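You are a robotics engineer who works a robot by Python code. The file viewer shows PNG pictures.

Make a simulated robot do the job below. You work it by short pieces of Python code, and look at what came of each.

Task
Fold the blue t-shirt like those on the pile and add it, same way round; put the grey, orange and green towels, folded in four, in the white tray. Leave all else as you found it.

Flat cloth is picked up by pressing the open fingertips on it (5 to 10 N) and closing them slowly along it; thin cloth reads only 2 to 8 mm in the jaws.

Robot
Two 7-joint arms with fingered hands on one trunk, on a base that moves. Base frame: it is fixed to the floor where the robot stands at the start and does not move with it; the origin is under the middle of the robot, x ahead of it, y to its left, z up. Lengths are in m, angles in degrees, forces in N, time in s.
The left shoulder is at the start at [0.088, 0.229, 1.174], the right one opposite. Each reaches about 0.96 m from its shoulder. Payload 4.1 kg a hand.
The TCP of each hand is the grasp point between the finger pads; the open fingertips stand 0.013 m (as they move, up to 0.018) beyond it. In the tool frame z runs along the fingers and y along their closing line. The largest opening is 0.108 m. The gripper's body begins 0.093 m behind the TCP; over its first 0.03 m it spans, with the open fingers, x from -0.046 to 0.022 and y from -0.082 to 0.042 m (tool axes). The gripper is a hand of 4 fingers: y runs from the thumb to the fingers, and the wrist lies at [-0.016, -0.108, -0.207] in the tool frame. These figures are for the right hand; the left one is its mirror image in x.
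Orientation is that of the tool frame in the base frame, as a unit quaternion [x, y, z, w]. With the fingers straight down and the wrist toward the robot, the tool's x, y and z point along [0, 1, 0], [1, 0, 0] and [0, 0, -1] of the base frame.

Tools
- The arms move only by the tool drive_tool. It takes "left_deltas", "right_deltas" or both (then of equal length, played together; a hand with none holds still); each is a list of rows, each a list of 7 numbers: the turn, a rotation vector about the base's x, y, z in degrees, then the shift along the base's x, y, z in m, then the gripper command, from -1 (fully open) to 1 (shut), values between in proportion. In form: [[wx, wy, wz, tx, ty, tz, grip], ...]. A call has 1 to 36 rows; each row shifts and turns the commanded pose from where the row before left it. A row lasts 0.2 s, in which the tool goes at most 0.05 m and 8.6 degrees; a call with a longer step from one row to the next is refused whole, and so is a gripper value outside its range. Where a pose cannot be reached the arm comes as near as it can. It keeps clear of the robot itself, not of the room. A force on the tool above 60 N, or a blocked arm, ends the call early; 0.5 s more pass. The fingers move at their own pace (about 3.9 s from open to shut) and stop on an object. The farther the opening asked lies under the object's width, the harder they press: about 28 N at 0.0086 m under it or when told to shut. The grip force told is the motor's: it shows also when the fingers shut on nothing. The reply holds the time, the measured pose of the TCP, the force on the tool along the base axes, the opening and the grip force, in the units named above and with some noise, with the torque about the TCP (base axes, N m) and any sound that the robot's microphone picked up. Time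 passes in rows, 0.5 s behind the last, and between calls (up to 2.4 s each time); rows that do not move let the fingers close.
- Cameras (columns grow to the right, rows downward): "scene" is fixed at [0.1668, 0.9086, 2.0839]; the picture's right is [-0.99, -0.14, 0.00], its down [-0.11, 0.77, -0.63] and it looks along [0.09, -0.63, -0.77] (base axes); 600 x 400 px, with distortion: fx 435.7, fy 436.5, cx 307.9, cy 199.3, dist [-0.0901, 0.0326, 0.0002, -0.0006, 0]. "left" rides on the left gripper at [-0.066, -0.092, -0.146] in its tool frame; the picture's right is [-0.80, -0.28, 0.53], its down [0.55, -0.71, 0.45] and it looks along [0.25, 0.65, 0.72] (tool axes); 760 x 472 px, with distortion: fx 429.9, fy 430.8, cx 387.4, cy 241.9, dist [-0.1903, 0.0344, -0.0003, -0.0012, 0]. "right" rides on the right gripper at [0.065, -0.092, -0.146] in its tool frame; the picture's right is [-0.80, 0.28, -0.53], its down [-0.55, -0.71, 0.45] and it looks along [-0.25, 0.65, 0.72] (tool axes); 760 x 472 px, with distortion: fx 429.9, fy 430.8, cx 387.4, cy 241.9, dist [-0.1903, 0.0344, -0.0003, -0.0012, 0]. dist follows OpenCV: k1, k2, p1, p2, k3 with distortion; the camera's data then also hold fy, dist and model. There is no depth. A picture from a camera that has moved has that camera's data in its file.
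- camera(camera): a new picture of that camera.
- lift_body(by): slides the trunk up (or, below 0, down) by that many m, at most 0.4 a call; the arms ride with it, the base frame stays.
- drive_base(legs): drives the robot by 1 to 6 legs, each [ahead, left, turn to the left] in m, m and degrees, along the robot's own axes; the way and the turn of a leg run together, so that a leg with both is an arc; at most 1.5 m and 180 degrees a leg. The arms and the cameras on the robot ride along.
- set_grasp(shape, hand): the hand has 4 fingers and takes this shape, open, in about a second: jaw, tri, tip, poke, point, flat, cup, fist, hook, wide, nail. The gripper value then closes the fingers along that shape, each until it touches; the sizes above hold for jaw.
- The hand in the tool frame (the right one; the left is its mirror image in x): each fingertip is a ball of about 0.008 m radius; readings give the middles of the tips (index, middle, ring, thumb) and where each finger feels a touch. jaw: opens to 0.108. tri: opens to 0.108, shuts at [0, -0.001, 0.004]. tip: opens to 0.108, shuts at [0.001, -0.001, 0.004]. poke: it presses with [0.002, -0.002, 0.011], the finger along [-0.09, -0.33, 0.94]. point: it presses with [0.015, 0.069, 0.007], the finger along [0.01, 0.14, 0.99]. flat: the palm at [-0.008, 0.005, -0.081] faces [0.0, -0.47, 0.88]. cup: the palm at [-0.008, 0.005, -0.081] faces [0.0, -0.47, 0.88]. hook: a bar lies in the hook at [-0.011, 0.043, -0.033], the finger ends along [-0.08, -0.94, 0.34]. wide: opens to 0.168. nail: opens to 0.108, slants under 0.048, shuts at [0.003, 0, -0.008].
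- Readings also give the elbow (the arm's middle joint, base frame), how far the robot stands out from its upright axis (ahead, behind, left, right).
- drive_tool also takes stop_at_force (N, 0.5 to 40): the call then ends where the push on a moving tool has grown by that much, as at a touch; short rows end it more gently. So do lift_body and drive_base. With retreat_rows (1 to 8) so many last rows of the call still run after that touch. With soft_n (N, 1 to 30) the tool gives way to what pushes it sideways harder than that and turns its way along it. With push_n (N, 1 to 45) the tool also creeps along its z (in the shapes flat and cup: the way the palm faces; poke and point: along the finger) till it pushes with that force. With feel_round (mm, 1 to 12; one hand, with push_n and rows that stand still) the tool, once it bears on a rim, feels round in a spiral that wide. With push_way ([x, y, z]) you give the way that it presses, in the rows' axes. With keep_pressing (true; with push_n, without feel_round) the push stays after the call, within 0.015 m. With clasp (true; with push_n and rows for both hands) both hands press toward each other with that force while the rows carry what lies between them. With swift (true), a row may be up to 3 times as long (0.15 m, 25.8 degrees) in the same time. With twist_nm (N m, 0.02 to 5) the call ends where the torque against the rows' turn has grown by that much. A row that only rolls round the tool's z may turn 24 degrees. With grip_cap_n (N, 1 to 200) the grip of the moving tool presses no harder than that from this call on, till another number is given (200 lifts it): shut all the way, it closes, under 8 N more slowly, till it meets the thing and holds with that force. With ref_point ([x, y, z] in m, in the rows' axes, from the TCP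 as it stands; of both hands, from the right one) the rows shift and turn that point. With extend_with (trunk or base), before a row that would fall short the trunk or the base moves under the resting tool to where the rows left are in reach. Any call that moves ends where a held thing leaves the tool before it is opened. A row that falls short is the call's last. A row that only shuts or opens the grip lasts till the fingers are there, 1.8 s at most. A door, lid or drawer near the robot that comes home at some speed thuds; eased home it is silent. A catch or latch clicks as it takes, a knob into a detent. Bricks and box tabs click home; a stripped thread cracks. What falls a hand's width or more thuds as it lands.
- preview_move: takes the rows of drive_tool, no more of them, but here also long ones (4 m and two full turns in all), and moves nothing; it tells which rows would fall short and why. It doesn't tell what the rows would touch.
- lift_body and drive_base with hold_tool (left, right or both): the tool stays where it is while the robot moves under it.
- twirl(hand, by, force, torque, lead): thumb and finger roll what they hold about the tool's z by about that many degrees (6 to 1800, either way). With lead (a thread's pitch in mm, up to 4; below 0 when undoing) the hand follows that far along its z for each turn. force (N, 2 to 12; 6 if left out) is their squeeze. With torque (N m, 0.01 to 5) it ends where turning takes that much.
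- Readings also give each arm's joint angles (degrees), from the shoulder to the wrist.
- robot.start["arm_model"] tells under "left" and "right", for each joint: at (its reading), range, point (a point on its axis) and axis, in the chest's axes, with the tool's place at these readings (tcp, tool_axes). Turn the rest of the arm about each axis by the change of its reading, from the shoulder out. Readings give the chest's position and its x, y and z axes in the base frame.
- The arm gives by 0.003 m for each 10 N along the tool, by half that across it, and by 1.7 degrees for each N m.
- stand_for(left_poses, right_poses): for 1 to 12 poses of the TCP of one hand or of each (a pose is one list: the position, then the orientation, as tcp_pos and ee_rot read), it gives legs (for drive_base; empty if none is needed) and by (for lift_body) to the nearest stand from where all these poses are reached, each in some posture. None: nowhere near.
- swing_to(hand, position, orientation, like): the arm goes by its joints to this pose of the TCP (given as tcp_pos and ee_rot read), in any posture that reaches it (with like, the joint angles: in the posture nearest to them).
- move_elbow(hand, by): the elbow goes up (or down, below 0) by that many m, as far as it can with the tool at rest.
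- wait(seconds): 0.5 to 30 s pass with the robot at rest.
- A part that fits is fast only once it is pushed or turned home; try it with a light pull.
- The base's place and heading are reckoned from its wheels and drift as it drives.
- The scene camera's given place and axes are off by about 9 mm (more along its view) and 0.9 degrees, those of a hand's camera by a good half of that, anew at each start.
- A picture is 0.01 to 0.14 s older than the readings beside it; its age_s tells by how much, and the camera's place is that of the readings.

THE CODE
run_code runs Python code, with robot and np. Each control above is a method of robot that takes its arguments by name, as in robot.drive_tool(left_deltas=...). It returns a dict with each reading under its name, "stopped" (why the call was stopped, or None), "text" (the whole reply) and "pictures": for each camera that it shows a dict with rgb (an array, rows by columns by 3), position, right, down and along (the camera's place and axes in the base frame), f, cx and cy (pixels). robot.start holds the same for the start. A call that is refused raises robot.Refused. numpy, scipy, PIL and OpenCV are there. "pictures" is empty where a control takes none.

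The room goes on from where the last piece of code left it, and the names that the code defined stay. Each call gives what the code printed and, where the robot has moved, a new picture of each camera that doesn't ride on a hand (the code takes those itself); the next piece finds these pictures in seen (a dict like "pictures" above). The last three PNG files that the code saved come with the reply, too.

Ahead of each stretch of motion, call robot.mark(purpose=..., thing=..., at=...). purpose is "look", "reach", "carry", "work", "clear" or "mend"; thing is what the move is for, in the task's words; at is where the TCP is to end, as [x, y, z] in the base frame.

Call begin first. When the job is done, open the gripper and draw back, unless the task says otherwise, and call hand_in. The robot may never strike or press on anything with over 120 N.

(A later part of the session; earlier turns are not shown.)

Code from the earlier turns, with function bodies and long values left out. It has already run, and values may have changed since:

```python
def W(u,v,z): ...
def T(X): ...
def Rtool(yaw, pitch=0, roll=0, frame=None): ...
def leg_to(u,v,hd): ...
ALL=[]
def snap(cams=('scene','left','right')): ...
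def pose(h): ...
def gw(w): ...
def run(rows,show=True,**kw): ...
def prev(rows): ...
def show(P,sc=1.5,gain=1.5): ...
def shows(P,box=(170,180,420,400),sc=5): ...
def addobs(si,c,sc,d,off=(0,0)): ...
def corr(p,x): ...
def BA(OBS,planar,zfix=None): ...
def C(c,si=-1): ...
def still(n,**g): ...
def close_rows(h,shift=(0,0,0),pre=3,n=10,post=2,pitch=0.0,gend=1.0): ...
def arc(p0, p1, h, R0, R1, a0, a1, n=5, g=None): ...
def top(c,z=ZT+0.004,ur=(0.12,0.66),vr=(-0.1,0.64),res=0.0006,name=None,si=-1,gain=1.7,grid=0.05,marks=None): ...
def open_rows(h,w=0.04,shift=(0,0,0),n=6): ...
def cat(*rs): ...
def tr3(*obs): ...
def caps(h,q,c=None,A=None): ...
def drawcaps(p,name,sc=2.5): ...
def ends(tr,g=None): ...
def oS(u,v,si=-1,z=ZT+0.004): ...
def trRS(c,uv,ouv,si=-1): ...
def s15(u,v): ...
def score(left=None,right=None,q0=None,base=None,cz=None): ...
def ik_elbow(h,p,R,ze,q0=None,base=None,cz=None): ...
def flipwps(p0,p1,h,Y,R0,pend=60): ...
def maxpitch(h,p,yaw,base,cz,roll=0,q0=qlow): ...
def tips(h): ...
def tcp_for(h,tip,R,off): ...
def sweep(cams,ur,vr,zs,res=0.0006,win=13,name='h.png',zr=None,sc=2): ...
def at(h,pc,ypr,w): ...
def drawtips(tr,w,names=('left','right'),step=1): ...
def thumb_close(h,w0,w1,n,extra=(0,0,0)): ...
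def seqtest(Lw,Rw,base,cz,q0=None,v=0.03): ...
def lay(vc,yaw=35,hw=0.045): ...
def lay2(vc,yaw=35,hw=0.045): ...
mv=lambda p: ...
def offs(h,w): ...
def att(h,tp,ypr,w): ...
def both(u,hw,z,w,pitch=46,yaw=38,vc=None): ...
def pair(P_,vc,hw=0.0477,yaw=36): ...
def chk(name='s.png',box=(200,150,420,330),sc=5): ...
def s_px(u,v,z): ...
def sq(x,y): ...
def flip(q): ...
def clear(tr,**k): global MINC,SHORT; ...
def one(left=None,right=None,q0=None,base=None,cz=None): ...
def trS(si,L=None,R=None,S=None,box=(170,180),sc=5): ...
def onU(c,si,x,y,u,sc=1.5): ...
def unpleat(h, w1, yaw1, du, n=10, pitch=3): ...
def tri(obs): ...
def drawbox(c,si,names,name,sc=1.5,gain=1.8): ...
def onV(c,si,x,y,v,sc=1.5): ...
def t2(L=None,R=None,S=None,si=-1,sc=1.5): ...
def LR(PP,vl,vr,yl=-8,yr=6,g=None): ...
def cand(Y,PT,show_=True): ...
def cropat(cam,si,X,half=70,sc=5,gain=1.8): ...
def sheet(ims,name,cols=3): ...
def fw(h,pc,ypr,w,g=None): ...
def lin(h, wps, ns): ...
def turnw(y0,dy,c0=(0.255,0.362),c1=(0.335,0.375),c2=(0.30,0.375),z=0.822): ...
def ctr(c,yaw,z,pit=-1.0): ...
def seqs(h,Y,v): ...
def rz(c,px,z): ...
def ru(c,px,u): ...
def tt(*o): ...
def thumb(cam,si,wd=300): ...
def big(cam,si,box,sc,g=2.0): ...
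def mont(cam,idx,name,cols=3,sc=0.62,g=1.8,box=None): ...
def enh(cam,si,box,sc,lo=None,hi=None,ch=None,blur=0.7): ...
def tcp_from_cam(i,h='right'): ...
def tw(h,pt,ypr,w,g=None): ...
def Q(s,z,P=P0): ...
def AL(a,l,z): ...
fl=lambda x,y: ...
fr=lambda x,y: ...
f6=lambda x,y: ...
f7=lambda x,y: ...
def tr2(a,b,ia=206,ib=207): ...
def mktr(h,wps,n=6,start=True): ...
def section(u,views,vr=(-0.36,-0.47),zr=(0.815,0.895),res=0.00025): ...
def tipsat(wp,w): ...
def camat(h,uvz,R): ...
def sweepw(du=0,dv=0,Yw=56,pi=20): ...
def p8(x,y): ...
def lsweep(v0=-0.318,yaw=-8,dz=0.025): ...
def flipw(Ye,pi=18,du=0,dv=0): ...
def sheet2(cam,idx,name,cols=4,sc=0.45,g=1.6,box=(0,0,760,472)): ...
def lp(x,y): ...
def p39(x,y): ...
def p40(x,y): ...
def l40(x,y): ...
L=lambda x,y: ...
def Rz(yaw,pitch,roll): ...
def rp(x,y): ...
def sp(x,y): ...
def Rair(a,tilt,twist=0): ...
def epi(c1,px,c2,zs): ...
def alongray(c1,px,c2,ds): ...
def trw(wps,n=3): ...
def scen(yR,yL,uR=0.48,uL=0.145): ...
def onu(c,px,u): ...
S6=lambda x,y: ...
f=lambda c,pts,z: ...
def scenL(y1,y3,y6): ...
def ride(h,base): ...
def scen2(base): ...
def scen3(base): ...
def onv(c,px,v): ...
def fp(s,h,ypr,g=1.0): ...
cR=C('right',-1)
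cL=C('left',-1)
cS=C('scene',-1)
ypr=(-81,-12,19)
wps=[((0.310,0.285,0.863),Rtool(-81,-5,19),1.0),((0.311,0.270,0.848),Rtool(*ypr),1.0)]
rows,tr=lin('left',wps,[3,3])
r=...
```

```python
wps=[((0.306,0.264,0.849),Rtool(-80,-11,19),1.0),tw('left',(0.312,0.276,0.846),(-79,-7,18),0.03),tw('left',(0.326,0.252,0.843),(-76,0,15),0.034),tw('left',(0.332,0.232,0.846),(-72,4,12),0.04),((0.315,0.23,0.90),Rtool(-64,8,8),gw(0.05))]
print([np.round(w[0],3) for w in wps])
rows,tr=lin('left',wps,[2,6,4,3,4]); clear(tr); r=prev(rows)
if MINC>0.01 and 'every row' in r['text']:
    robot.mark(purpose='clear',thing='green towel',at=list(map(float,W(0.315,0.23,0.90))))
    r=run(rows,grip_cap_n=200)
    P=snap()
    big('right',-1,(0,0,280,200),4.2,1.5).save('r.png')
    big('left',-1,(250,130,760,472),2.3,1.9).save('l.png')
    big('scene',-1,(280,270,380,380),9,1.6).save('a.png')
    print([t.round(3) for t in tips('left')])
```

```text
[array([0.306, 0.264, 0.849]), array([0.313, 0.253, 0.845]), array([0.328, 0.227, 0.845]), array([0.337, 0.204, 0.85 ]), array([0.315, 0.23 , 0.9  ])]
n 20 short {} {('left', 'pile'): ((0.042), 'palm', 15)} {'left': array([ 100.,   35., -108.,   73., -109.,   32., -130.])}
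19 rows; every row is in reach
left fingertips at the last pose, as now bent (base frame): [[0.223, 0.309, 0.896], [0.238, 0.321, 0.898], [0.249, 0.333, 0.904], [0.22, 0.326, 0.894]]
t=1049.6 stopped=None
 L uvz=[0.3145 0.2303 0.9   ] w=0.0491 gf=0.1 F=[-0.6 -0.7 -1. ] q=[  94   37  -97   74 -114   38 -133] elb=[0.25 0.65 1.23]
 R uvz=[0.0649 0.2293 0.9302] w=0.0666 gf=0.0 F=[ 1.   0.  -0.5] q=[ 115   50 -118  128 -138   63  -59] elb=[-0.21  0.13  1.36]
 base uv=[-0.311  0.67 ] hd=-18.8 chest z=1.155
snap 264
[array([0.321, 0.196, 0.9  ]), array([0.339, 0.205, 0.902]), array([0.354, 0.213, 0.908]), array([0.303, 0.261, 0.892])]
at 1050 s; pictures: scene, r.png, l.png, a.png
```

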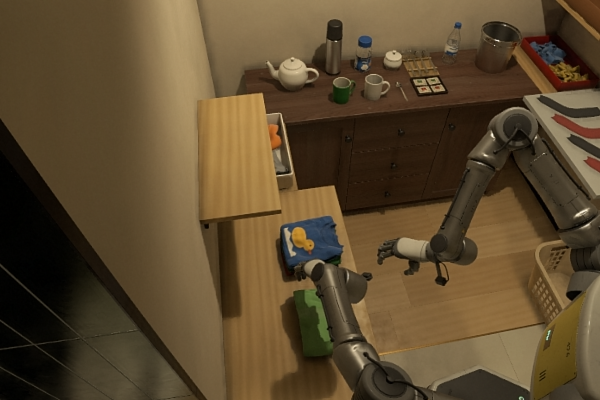

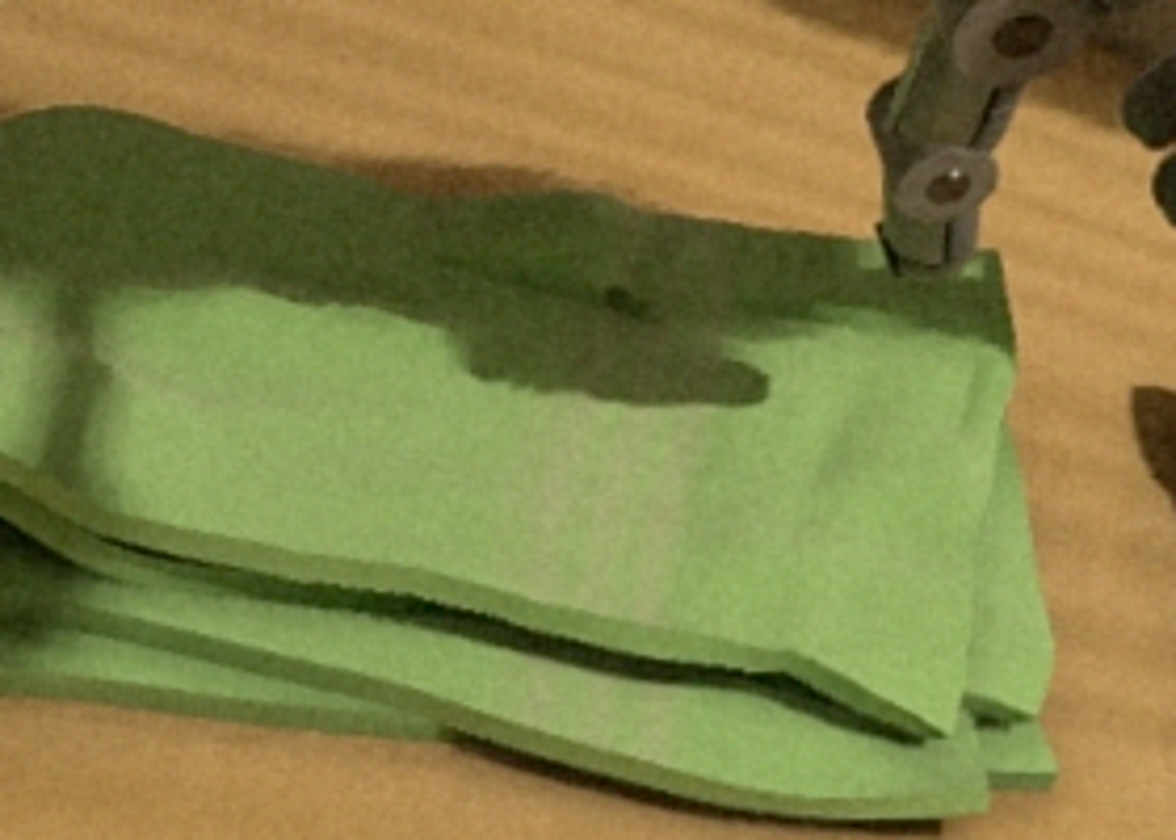

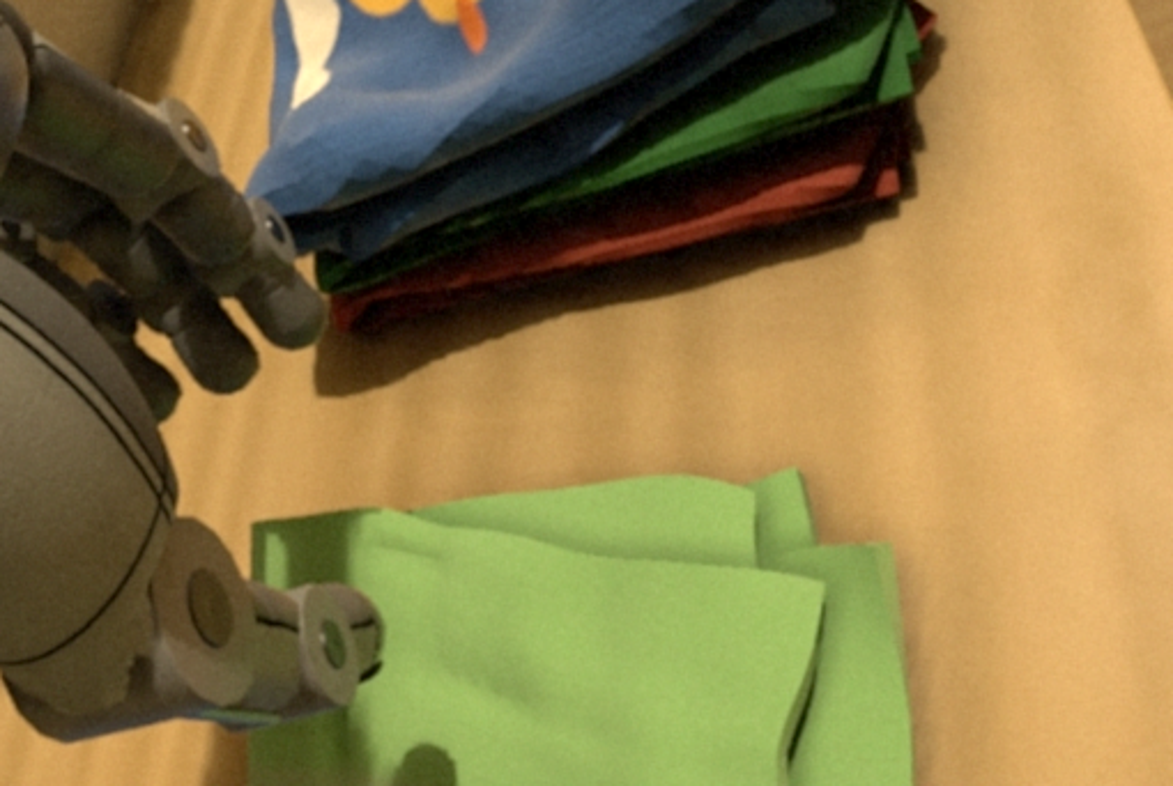

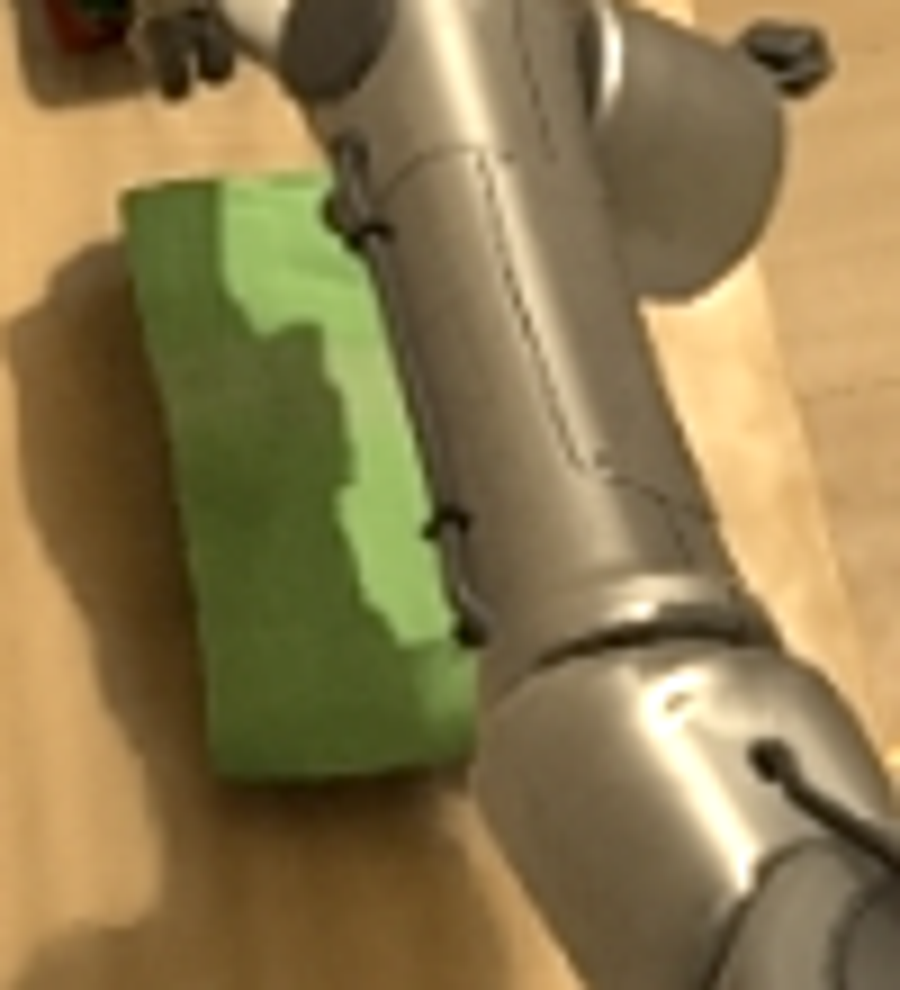

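```python
big('right',250,(530,330,700,472),7,1.5).save('a.png')
big('scene',-1,(255,105,310,195),11,1.5).save('b.png')
for i in range(214,242):
    if 'right' in ALL[i]: print(i,T(ALL[i]['right']['position']).round(2),end='; ')
sheet2('right',[228,229,230,231,232,233],'c.png',3,0.7,1.7,(0,0,760,472))
```

```text
214 [ 0.3  -0.32  1.08]; 215 [ 0.31 -0.21  0.99]; 216 [ 0.28 -0.45  1.13]; 217 [ 0.37 -0.27  1.  ]; 218 [ 0.39 -0.28  0.98]; 219 [ 0.39 -0.28  0.96]; 220 [ 0.38 -0.24  0.98]; 221 [ 0.4  -0.13  0.96]; 222 [ 0.41 -0.13  0.97]; 223 [ 0.41 -0.13  0.97]; 224 [ 0.15 -0.15  1.14]; 225 [0.05 0.21 1.21]; 226 [0.2  0.24 0.99]; 227 [0.25 0.39 0.95]; 228 [0.21 0.34 1.08]; 229 [0.2  0.48 1.01]; 230 [0.22 0.5  0.91]; 231 [0.37 0.5  0.96]; 232 [0.25 0.38 1.1 ]; 233 [0.29 0.6  1.  ]; 234 [0.3  0.61 0.93]; 235 [0.3  0.61 0.92]; 236 [0.26 0.57 1.03]; 237 [0.25 0.6  1.17]; 238 [0.42 0.42 0.95]; 239 [0.26 0.32 1.11]; 240 [0.26 0.2  0.98]; 241 [0.12 0.21 1.12];
at 1050 s; pictures: a.png, b.png, c.png
```

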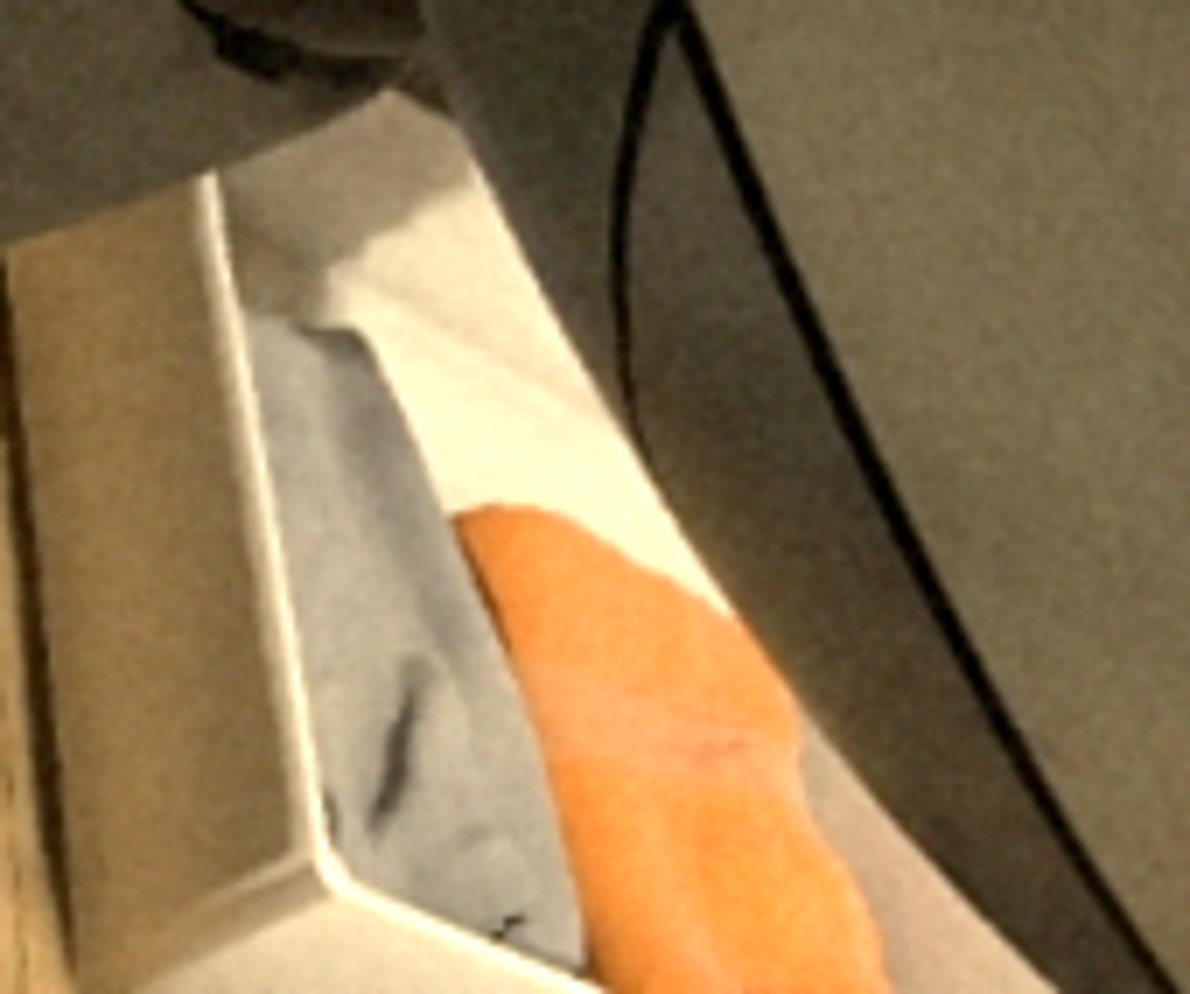

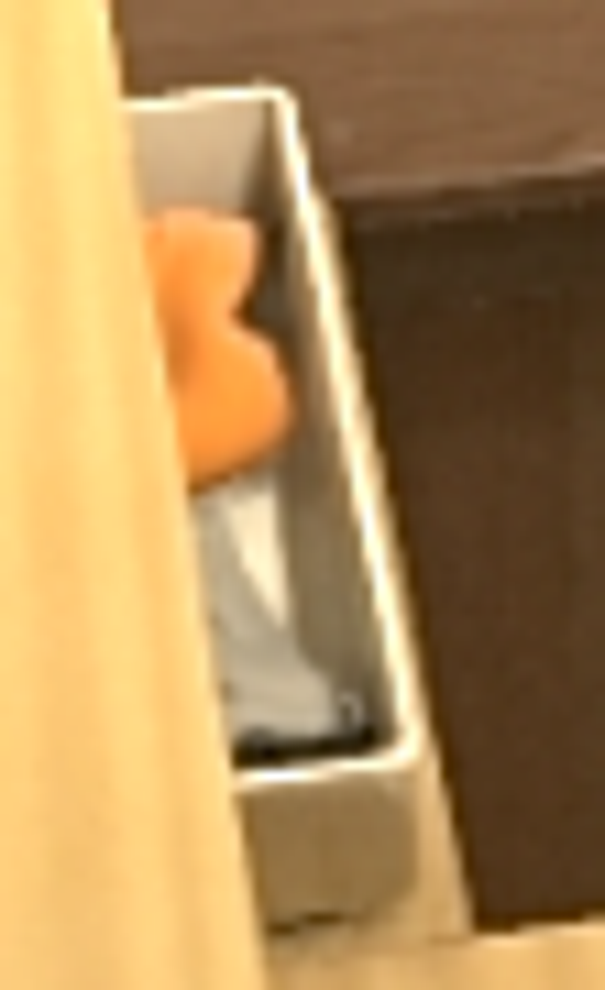

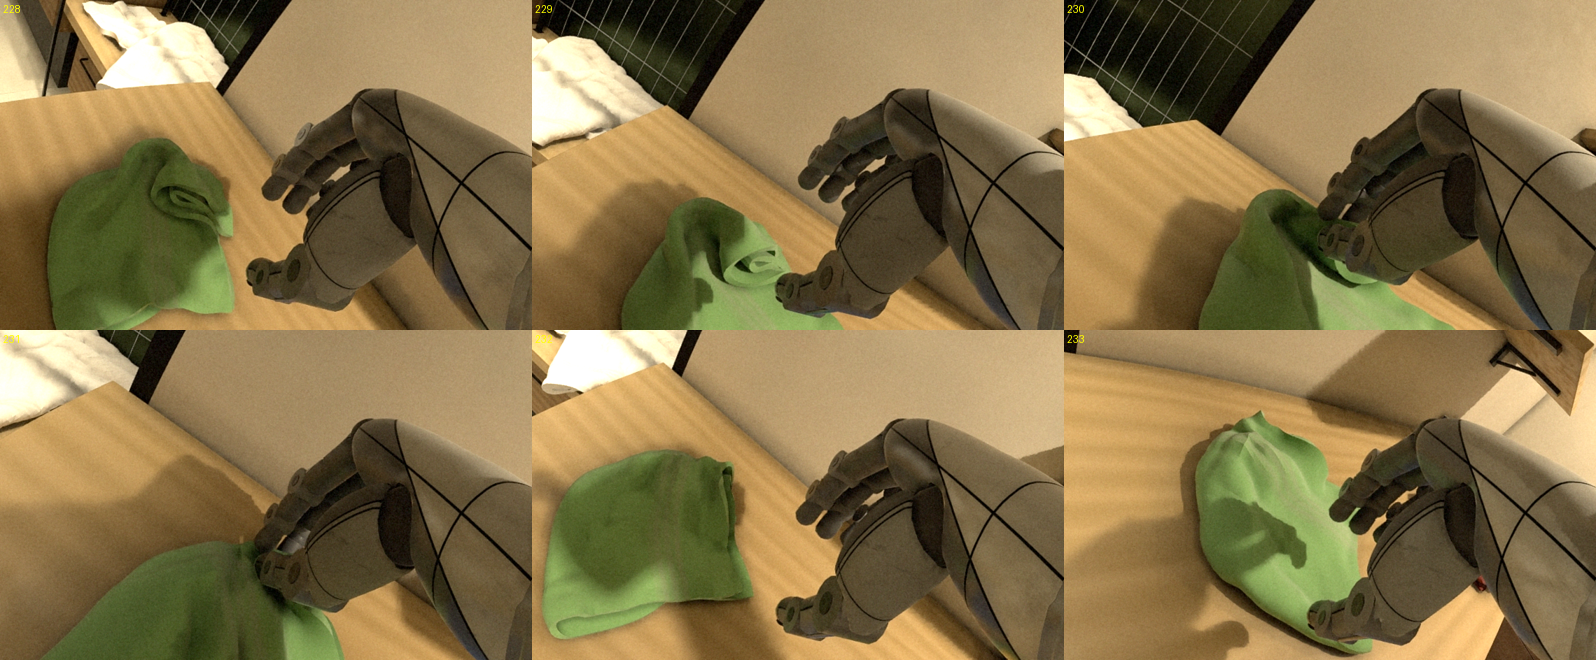

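```python
sheet2('scene',[216,225,229,264],'a.png',4,7,1.4,(255,105,310,195))
sheet2('right',[216,217,223,224],'b.png',2,1.05,1.9,(0,0,760,472))
top('right',z=0.835,ur=(0.3,0.62),vr=(-0.58,-0.2),res=0.0004,name='r.png',gain=1.8,si=216)
```

```text
at 1050 s; pictures: a.png, b.png, r.png
```

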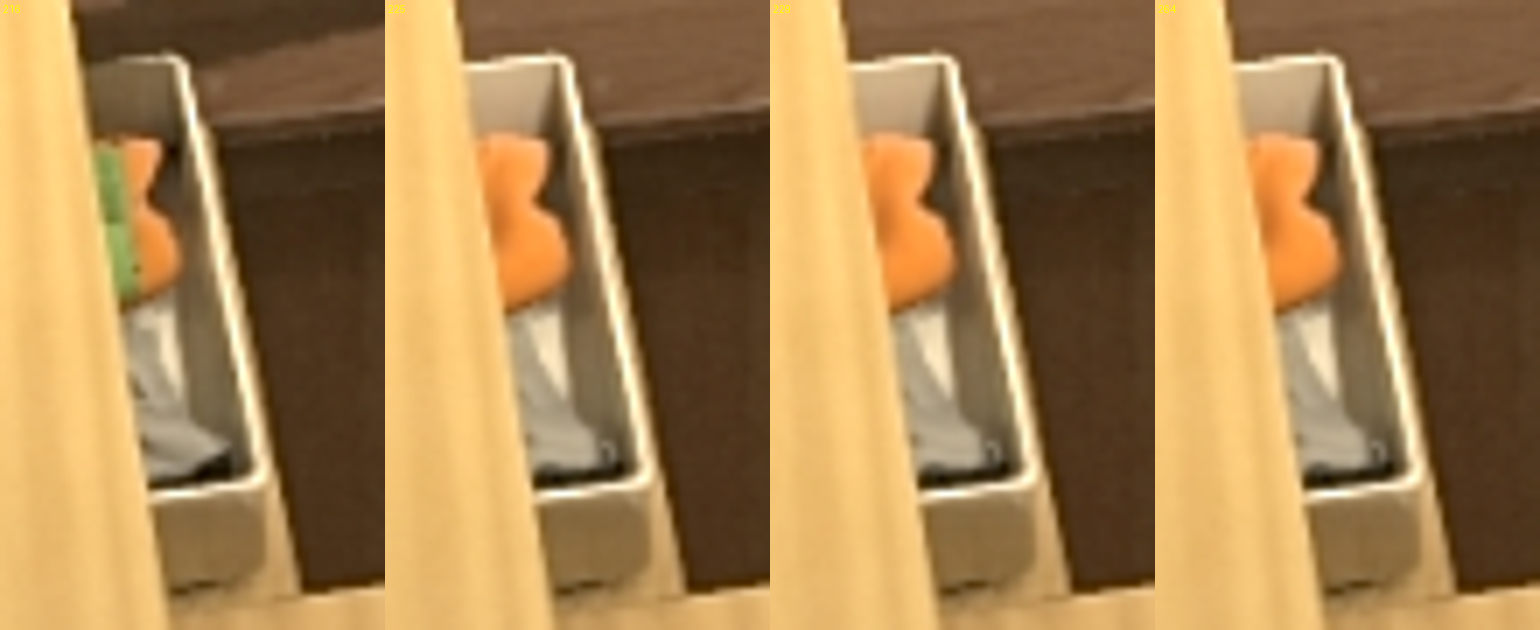

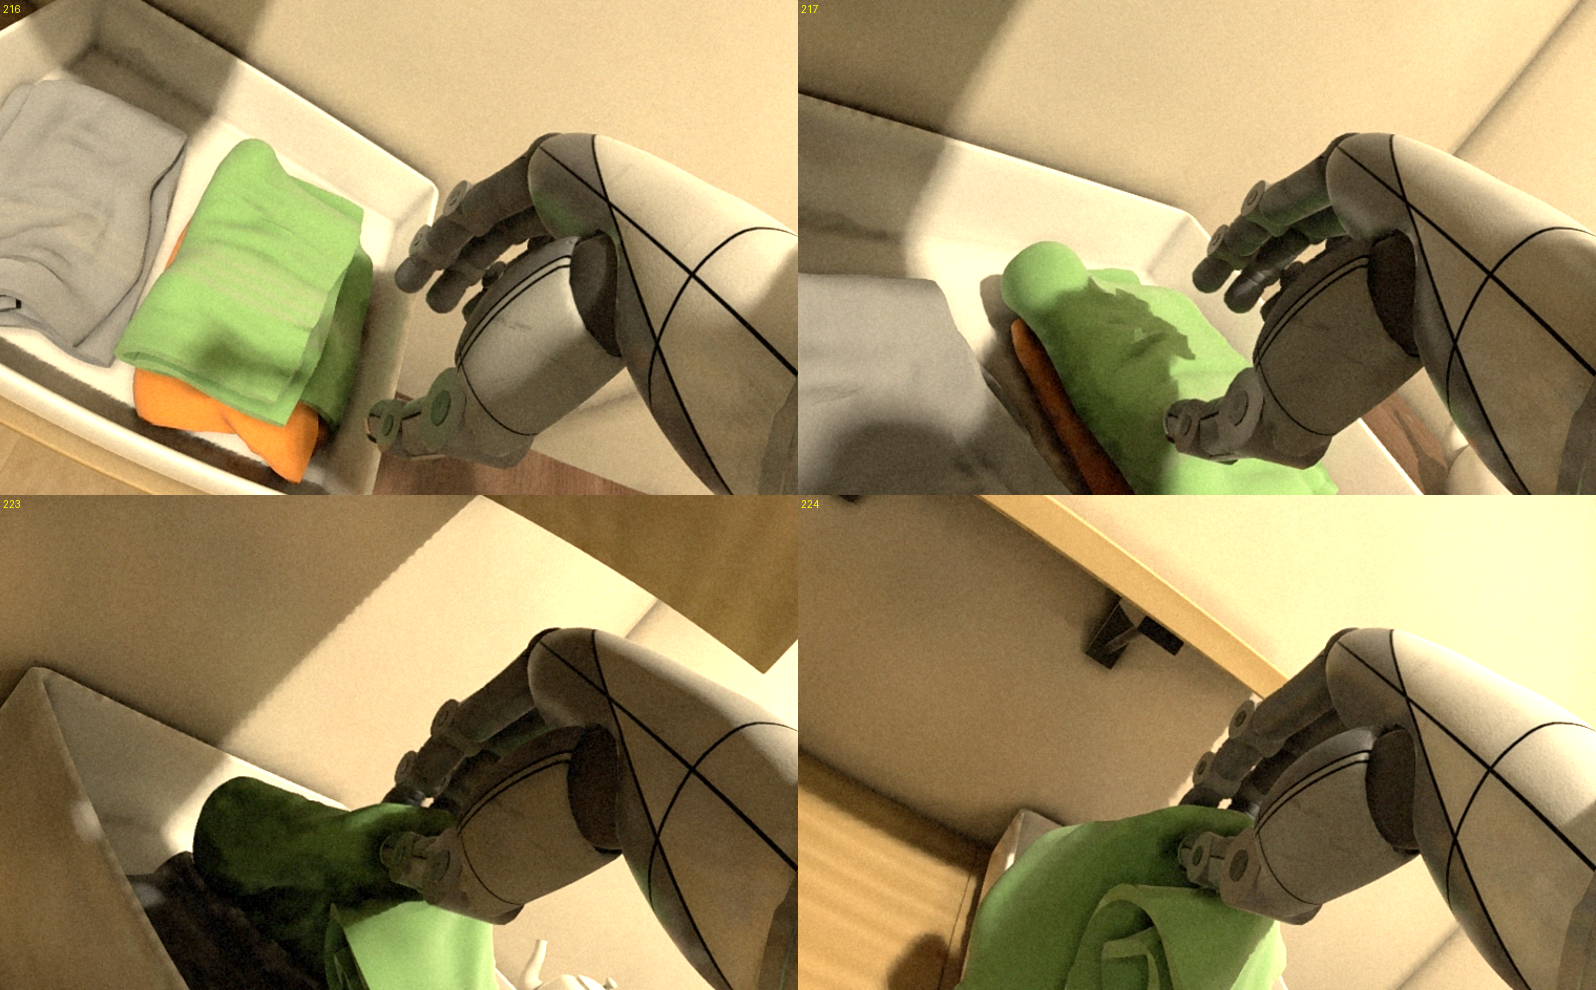

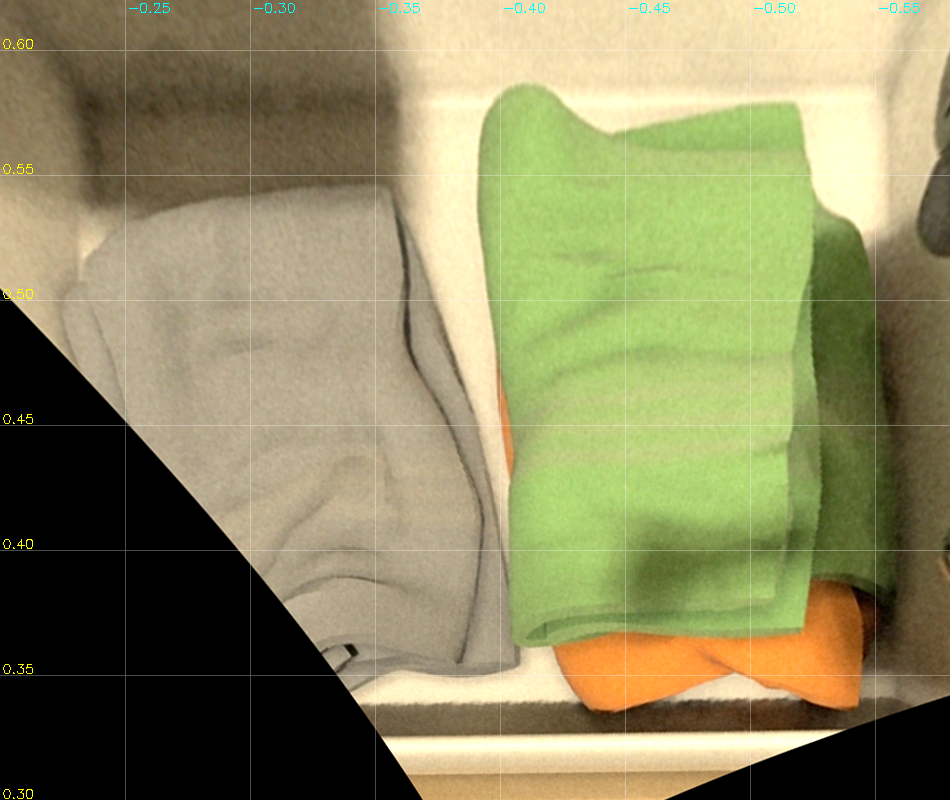

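```python
top('right',z=0.832,ur=(0.13,0.45),vr=(0.15,0.5),res=0.0005,name='r.png',gain=1.5)
top('scene',z=0.832,ur=(0.13,0.45),vr=(0.15,0.5),res=0.0005,name='s.png',gain=1.6)
g=gw(0.075)
wps=[((0.313,0.30,0.885),Rtool(-64,3,3),g),((0.313,0.318,0.848),Rtool(-64,0,0),g),((0.30,0.32,0.843),Rtool(-22,0,0),g),((0.27,0.322,0.843),Rtool(20,0,0),g),((0.218,0.322,0.843),Rtool(20,0,0),g),((0.21,0.36,0.92),Rtool(10,5,0),g),((0.18,0.62,1.0),Rtool(-30,10,0),g)]
rows,tr=lin('left',wps,[3,3,6,6,4,3,8]); clear(tr); r=prev(rows)
```

```text
n 34 short {'left': ((0.018), (6.7), 33)} {'arms': ((0.015), 'wrist', 'palm', 22)} {'left': array([ 144.,   74., -142.,  143., -122.,   51.,  -73.])}
33 rows; left hand would fall short: row 32, 33 (row 32: joint 4 at its end (1 is at the shoulder); short by 0.021 m and 3.0 degrees; the last pose is in reach with the trunk moved by -0.05 m; with extend_with the robot looks for a place from which the rows are in reach)
left fingertips at the last pose, as now bent (base frame): [[0.014, 0.629, 1.002], [0.018, 0.648, 1.002], [0.021, 0.665, 1.006], [-0.047, 0.655, 0.992]]
at 1050 s; pictures: scene, r.png, s.png
```

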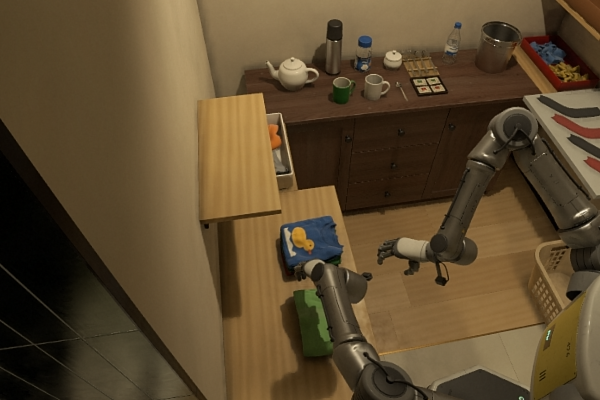

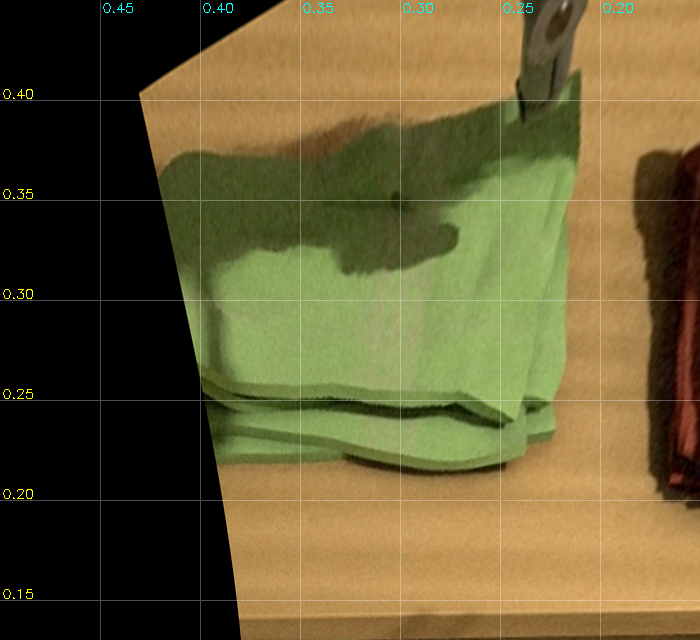

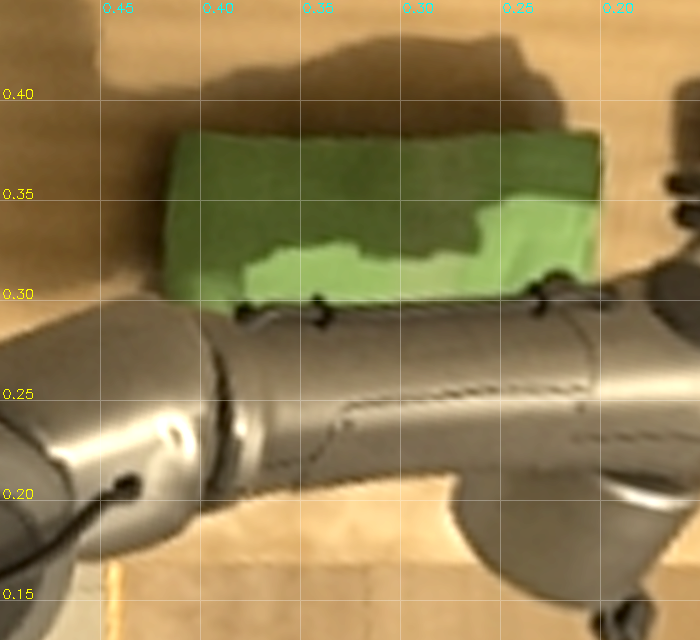

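```python
g=gw(0.075)
y0=-76
wps=[((0.31,0.30,0.885),Rtool(y0+4,3,3),g),((0.308,0.322,0.848),Rtool(y0,0,0),g),((0.296,0.335,0.843),Rtool(y0+44,0,0),g),((0.268,0.35,0.843),Rtool(y0+88,0,0),g),((0.222,0.355,0.843),Rtool(y0+88,0,0),g),((0.225,0.39,0.92),Rtool(5,5,0),g),((0.32,0.72,1.02),Rtool(-36,15,0),g)]
rows,tr=lin('left',wps,[3,3,6,6,4,3,9]); clear(tr); r=prev(rows)
```

```text
n 35 short {} {'arms': ((0.034), 'wrist', 'cam', 23)} {'left': array([  93.,  119.,  -97.,  131., -115.,   37., -130.])}
34 rows; every row is in reach
left fingertips at the last pose, as now bent (base frame): [[0.116, 0.764, 1.025], [0.122, 0.782, 1.025], [0.126, 0.799, 1.029], [0.059, 0.795, 1.009]]
at 1050 s; pictures: scene
```

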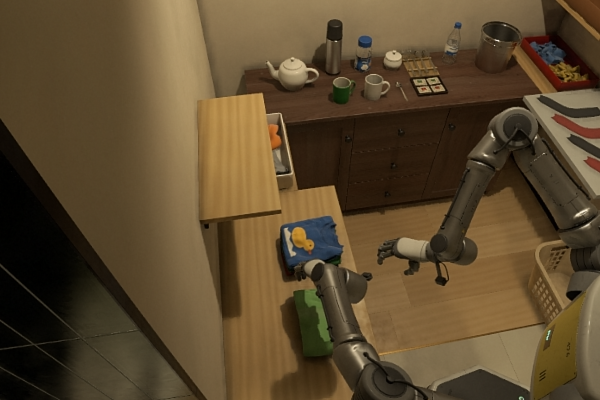

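```python
robot.mark(purpose='reach',thing='green towel',at=list(map(float,W(0.308,0.322,0.845))))
rows,tr=lin('left',[((0.31,0.305,0.885),Rtool(y0+4,3,3),g),((0.308,0.322,0.847),Rtool(y0,0,0),g)],[4,3])
r=run(rows)
z=T(pose('left')[0])[2]
robot.mark(purpose='work',thing='green towel',at=list(map(float,W(0.222,0.355,0.84))))
rows,tr=lin('left',[((0.308,0.322,z),Rtool(y0,0,0),g),((0.298,0.335,z),Rtool(y0+44,0,0),g),((0.272,0.35,z),Rtool(y0+88,0,0),g),((0.25,0.353,z),Rtool(y0+88,0,0),g)],[4,8,8,2])
r=run(rows,push_n=6)
P=snap()
top('right',z=0.832,ur=(0.08,0.45),vr=(0.15,0.55),res=0.0005,name='r.png',gain=1.5)
top('scene',z=0.832,ur=(0.08,0.45),vr=(0.15,0.55),res=0.0005,name='s.png',gain=1.6)
top('left',z=0.832,ur=(0.08,0.45),vr=(0.15,0.55),res=0.0005,name='l.png',gain=1.6)
```

```text
t=1051.6 stopped=None
 L uvz=[0.3083 0.322  0.8469] w=0.0742 gf=0.0 F=[-1.4  0.  -0.4] q=[  83   48  -94   78  -88   32 -171] elb=[0.28 0.74 1.18]
 R uvz=[0.065  0.2296 0.9304] w=0.0666 gf=0.1 F=[ 1.6  0.1 -0.7] q=[ 115   50 -118  127 -138   63  -59] elb=[-0.21  0.13  1.36]
 base uv=[-0.311  0.67 ] hd=-18.8 chest z=1.155
t=1056.5 stopped=None
 L uvz=[0.2504 0.3534 0.8397] w=0.0758 gf=0.2 F=[1.9 0.5 5.1] q=[  90   32  -95   86 -116   89  -55] elb=[0.24 0.63 1.2 ]
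 R uvz=[0.0646 0.2294 0.9304] w=0.0666 gf=0.1 F=[ 1.8  0.5 -0.6] q=[ 115   50 -118  127 -138   63  -59] elb=[-0.21  0.13  1.36]
 base uv=[-0.311  0.67 ] hd=-18.8 chest z=1.155
snap 265
at 1056 s; pictures: scene, r.png, s.png, l.png
```

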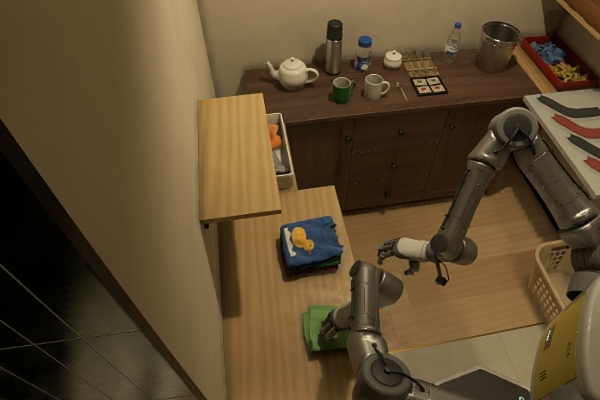

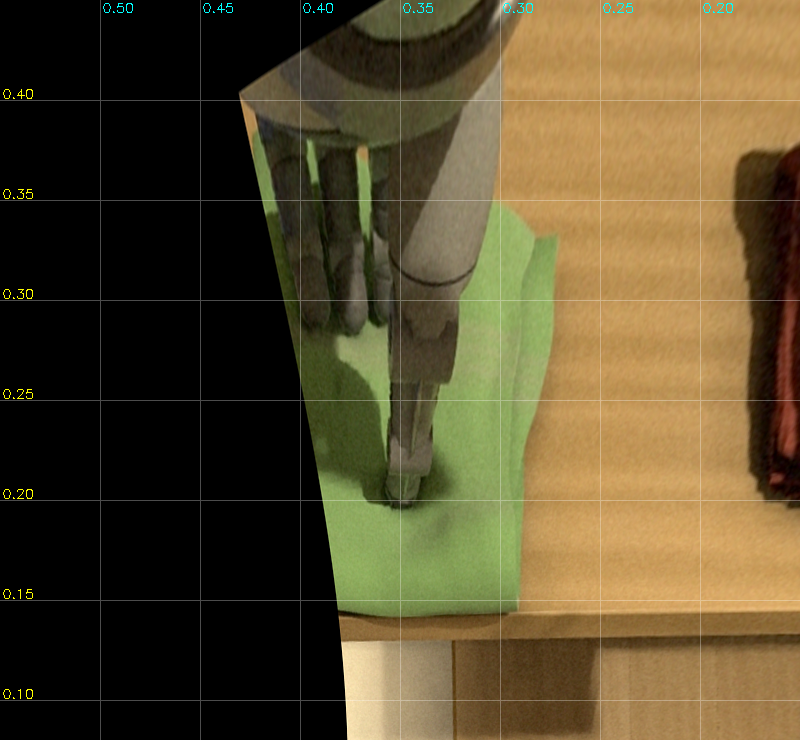

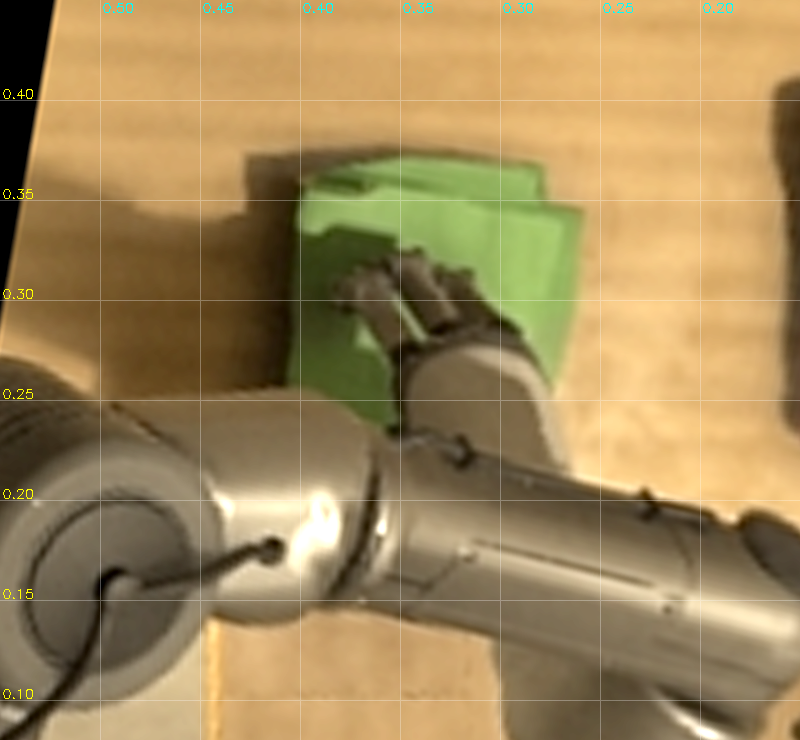

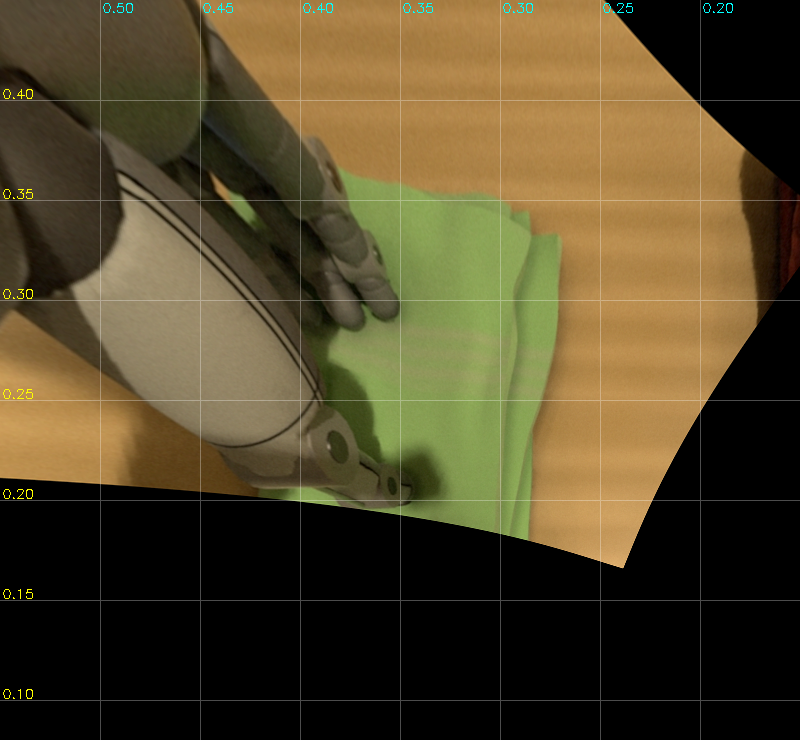

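```python
p,R=pose('left');pu=T(p)
rows,tr=lin('left',[((pu[0]-0.035,pu[1],pu[2]),R,g)],[4])
r=run(rows,push_n=6)
robot.mark(purpose='clear',thing='green towel',at=list(map(float,W(0.32,0.72,1.02))))
rows,tr=lin('left',[((0.217,0.357,0.87),Rtool(11,1,0),g),((0.235,0.42,0.93),Rtool(2,6,0),g),((0.33,0.70,1.0),Rtool(-36,15,0),g)],[2,3,9]); clear(tr); r=prev(rows)
if MINC>0.01 and 'every row' in r['text']:
    r=run(rows)
    P=snap()
    top('right',z=0.832,ur=(0.08,0.45),vr=(0.15,0.55),res=0.0005,name='r.png',gain=1.5)
    top('scene',z=0.832,ur=(0.08,0.45),vr=(0.15,0.55),res=0.0005,name='s.png',gain=1.6)
    big('left',-1,(0,0,760,472),1.5,1.5).save('l.png')
for base in [(-0.38,0.356,0),(-0.45,0.356,0),(-0.52,0.356,0),(-0.45,0.25,0),(-0.45,0.45,0),(-0.45,0.45,-15),(-0.5,0.55,-20)]:
    for yw in(0,15,30):
        Rw=[ride('right',base),((0.07,0.34,0.86),Rtool(yw,39,0)),((0.10,0.35,0.81),Rtool(yw,39,0)),((0.17,0.355,0.81),Rtool(yw,39,0)),((0.15,0.352,0.83),Rtool(yw,39,0)),((0.20,0.35,1.0),Rtool(yw/2,25,0)),((0.20,0.33,1.13),Rtool(0,18,0))]
        print(base,yw,end=' '); clear({'right':trw(Rw),'left':trw([ride('left',base)]*len(Rw))},base=base)
```

```text
t=1057.8 stopped=None
 L uvz=[0.2159 0.3533 0.8396] w=0.0610 gf=1.1 F=[1.5 2.2 5.4] q=[  91   30  -94   89 -115   92  -51] elb=[0.24 0.62 1.2 ]
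 R uvz=[0.0646 0.2294 0.9304] w=0.0666 gf=0.1 F=[ 1.9  0.5 -0.7] q=[ 115   50 -118  127 -138   63  -59] elb=[-0.21  0.13  1.36]
 base uv=[-0.311  0.67 ] hd=-18.8 chest z=1.155
n 15 short {} {'arms': ((0.03), 'wrist', 'cam', 2)} {'left': array([ 101.,  113., -106.,  130., -123.,   38., -122.])}
14 rows; every row is in reach
left fingertips at the last pose, as now bent (base frame): [[0.135, 0.746, 1.003], [0.141, 0.764, 1.003], [0.141, 0.782, 1.005], [0.071, 0.779, 0.985]]
t=1061.5 stopped=None
 L uvz=[0.329  0.7011 0.9965] w=0.0770 gf=0.0 F=[-1.3 -1.1 -0.5] q=[  99  113 -104  130 -123   38 -122] elb=[0.11 1.1  1.28]
 R uvz=[0.0652 0.2307 0.9307] w=0.0666 gf=0.1 F=[ 1.4 -0.5  0.2] q=[ 115   50 -118  127 -138   63  -59] elb=[-0.21  0.13  1.36]
 base uv=[-0.311  0.67 ] hd=-18.8 chest z=1.155
snap 266
(-0.38, 0.356, 0) 0 n 19 short {} {('right', 'table'): ((0.044), 'palm', 9)} {'right': array([ 140.,   44., -116.,  113., -108.,   57.,  -75.]), 'left': array([  98.,  112., -104.,  129., -123.,   38., -122.])}
(-0.38, 0.356, 0) 15 n 19 short {} {('right', 'table'): ((0.042), 'palm', 9)} {'right': array([ 155.,   32., -136.,  112., -102.,   36.,  -67.]), 'left': array([  98.,  112., -104.,  129., -123.,   38., -122.])}
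(-0.38, 0.356, 0) 30 n 19 short {'right': ((0.015), (9.2), 9)} {('right', 'table'): ((0.049), 'palm', 9)} {'right': array([ 148.,   39., -127.,  113., -104.,   46.,  -71.]), 'left': array([  98.,  112., -104.,  129., -123.,   38., -122.])}
(-0.45, 0.356, 0) 0 n 19 short {} {('right', 'table'): ((0.044), 'palm', 9)} {'right': array([ 125.,   47., -103.,  102., -112.,   62.,  -89.]), 'left': array([  98.,  112., -104.,  129., -123.,   38., -122.])}
(-0.45, 0.356, 0) 15 n 19 short {} {('right', 'table'): ((0.043), 'palm', 9)} {'right': array([ 152.,   27., -144.,  100.,  -94.,   27.,  -77.]), 'left': array([  98.,  112., -104.,  129., -123.,   38., -122.])}
(-0.45, 0.356, 0) 30 n 19 short {'right': ((0.003), (2.5), 2)} {('right', 'table'): ((0.038), 'palm', 9)} {'right': array([  72.,   28.,  -26.,  106., -153.,  110., -131.]), 'left': array([  98.,  112., -104.,  129., -123.,   38., -122.])}
(-0.52, 0.356, 0) 0 n 19 short {} {('right', 'table'): ((0.044), 'palm', 9)} {'right': array([ 123.,   43., -107.,   88., -108.,   55.,  -98.]), 'left': array([  98.,  112., -104.,  129., -123.,   38., -122.])}
(-0.52, 0.356, 0) 15 n 19 short {'right': ((0.004), (3.5), 9)} {('right', 'table'): ((0.044), 'palm', 9)} {'right': array([ 142.,   29., -141.,   86.,  -88.,   29.,  -92.]), 'left': array([  98.,  112., -104.,  129., -123.,   38., -122.])}
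(-0.52, 0.356, 0) 30 n 19 short {'right': ((0.002), (1.5), 2)} {('right', 'table'): ((0.038), 'palm', 9)} {'right': array([  70.,   20.,  -18.,   95., -163.,  103., -145.]), 'left': array([  98.,  112., -104.,  129., -123.,   38., -122.])}
(-0.45, 0.25, 0) 0 n 19 short {} {('right', 'table'): ((0.044), 'palm', 9)} {'right': array([ 118.,   33.,  -90.,   90., -114.,   74.,  -91.]), 'left': array([  98.,  112., -104.,  129., -123.,   38., -122.])}
(-0.45, 0.25, 0) 15 n 19 short {} {('right', 'table'): ((0.042), 'palm', 9)} {'right': array([ 133.,   30., -110.,   89., -102.,   57.,  -85.]), 'left': array([  98.,  112., -104.,  129., -123.,   38., -122.])}
(-0.45, 0.25, 0) 30 n 19 short {'right': ((0.007), (5.1), 9)} {('right', 'table'): ((0.044), 'palm', 9)} {'right': array([ 150.,   17., -138.,   89.,  -81.,   33.,  -84.]), 'left': array([  98.,  112., -104.,  129., -123.,   38., -122.])}
(-0.45, 0.45, 0) 0 n 19 short {} {('right', 'table'): ((0.044), 'palm', 9)} {'right': array([ 144.,   48., -135.,  107., -108.,   37.,  -83.]), 'left': array([  98.,  112., -104.,  129., -123.,   38., -122.])}
(-0.45, 0.45, 0) 15 n 19 short {'right': ((0.013), (9.1), 9)} {('right', 'table'): ((0.049), 'palm', 9)} {'right': array([ 135.,   56., -121.,  107., -110.,   48.,  -89.]), 'left': array([  98.,  112., -104.,  129., -123.,   38., -122.])}
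(-0.45, 0.45, 0) 30 n 19 short {} {('right', 'table'): ((0.038), 'palm', 9)} {'right': array([  64.,   36.,  -17.,  112., -149.,  109., -139.]), 'left': array([  98.,  112., -104.,  129., -123.,   38., -122.])}
(-0.45, 0.45, -15) 0 n 19 short {} {('right', 'table'): ((0.044), 'palm', 9)} {'right': array([ 144.,   29., -133.,   93.,  -96.,   25.,  -90.]), 'left': array([  98.,  112., -104.,  129., -123.,   38., -122.])}
(-0.45, 0.45, -15) 15 n 19 short {'right': ((0.01), (7.9), 9)} {('right', 'table'): ((0.048), 'palm', 9)} {'right': array([ 145.,   29., -134.,   93.,  -95.,   24.,  -90.]), 'left': array([  98.,  112., -104.,  129., -123.,   38., -122.])}
(-0.45, 0.45, -15) 30 n 19 short {} {('right', 'table'): ((0.038), 'palm', 9)} {'right': array([  76.,   26.,  -32.,   98., -145.,   96., -135.]), 'left': array([  98.,  112., -104.,  129., -123.,   38., -122.])}
(-0.5, 0.55, -20) 0 n 19 short {'right': ((0.005), (4.4), 9)} {('right', 'table'): ((0.046), 'palm', 9)} {'right': array([ 133.,   34., -131.,   80.,  -81.,   20., -120.]), 'left': array([  98.,  112., -104.,  129., -123.,   38., -122.])}
(-0.5, 0.55, -20) 15 n 19 short {} {('right', 'table'): ((0.042), 'palm', 9)} {'right': array([  74.,   24.,  -26.,   85., -144.,   85., -152.]), 'left': array([  98.,  112., -104.,  129., -123.,   38., -122.])}
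(-0.5, 0.55, -20) 30 n 19 short {} {('right', 'table'): ((0.038), 'palm', 9)} {'right': array([  97.,   42.,  -69.,   82., -117.,   60., -130.]), 'left': array([  98.,  112., -104.,  129., -123.,   38., -122.])}
at 1061 s; pictures: scene, r.png, s.png, l.png
```

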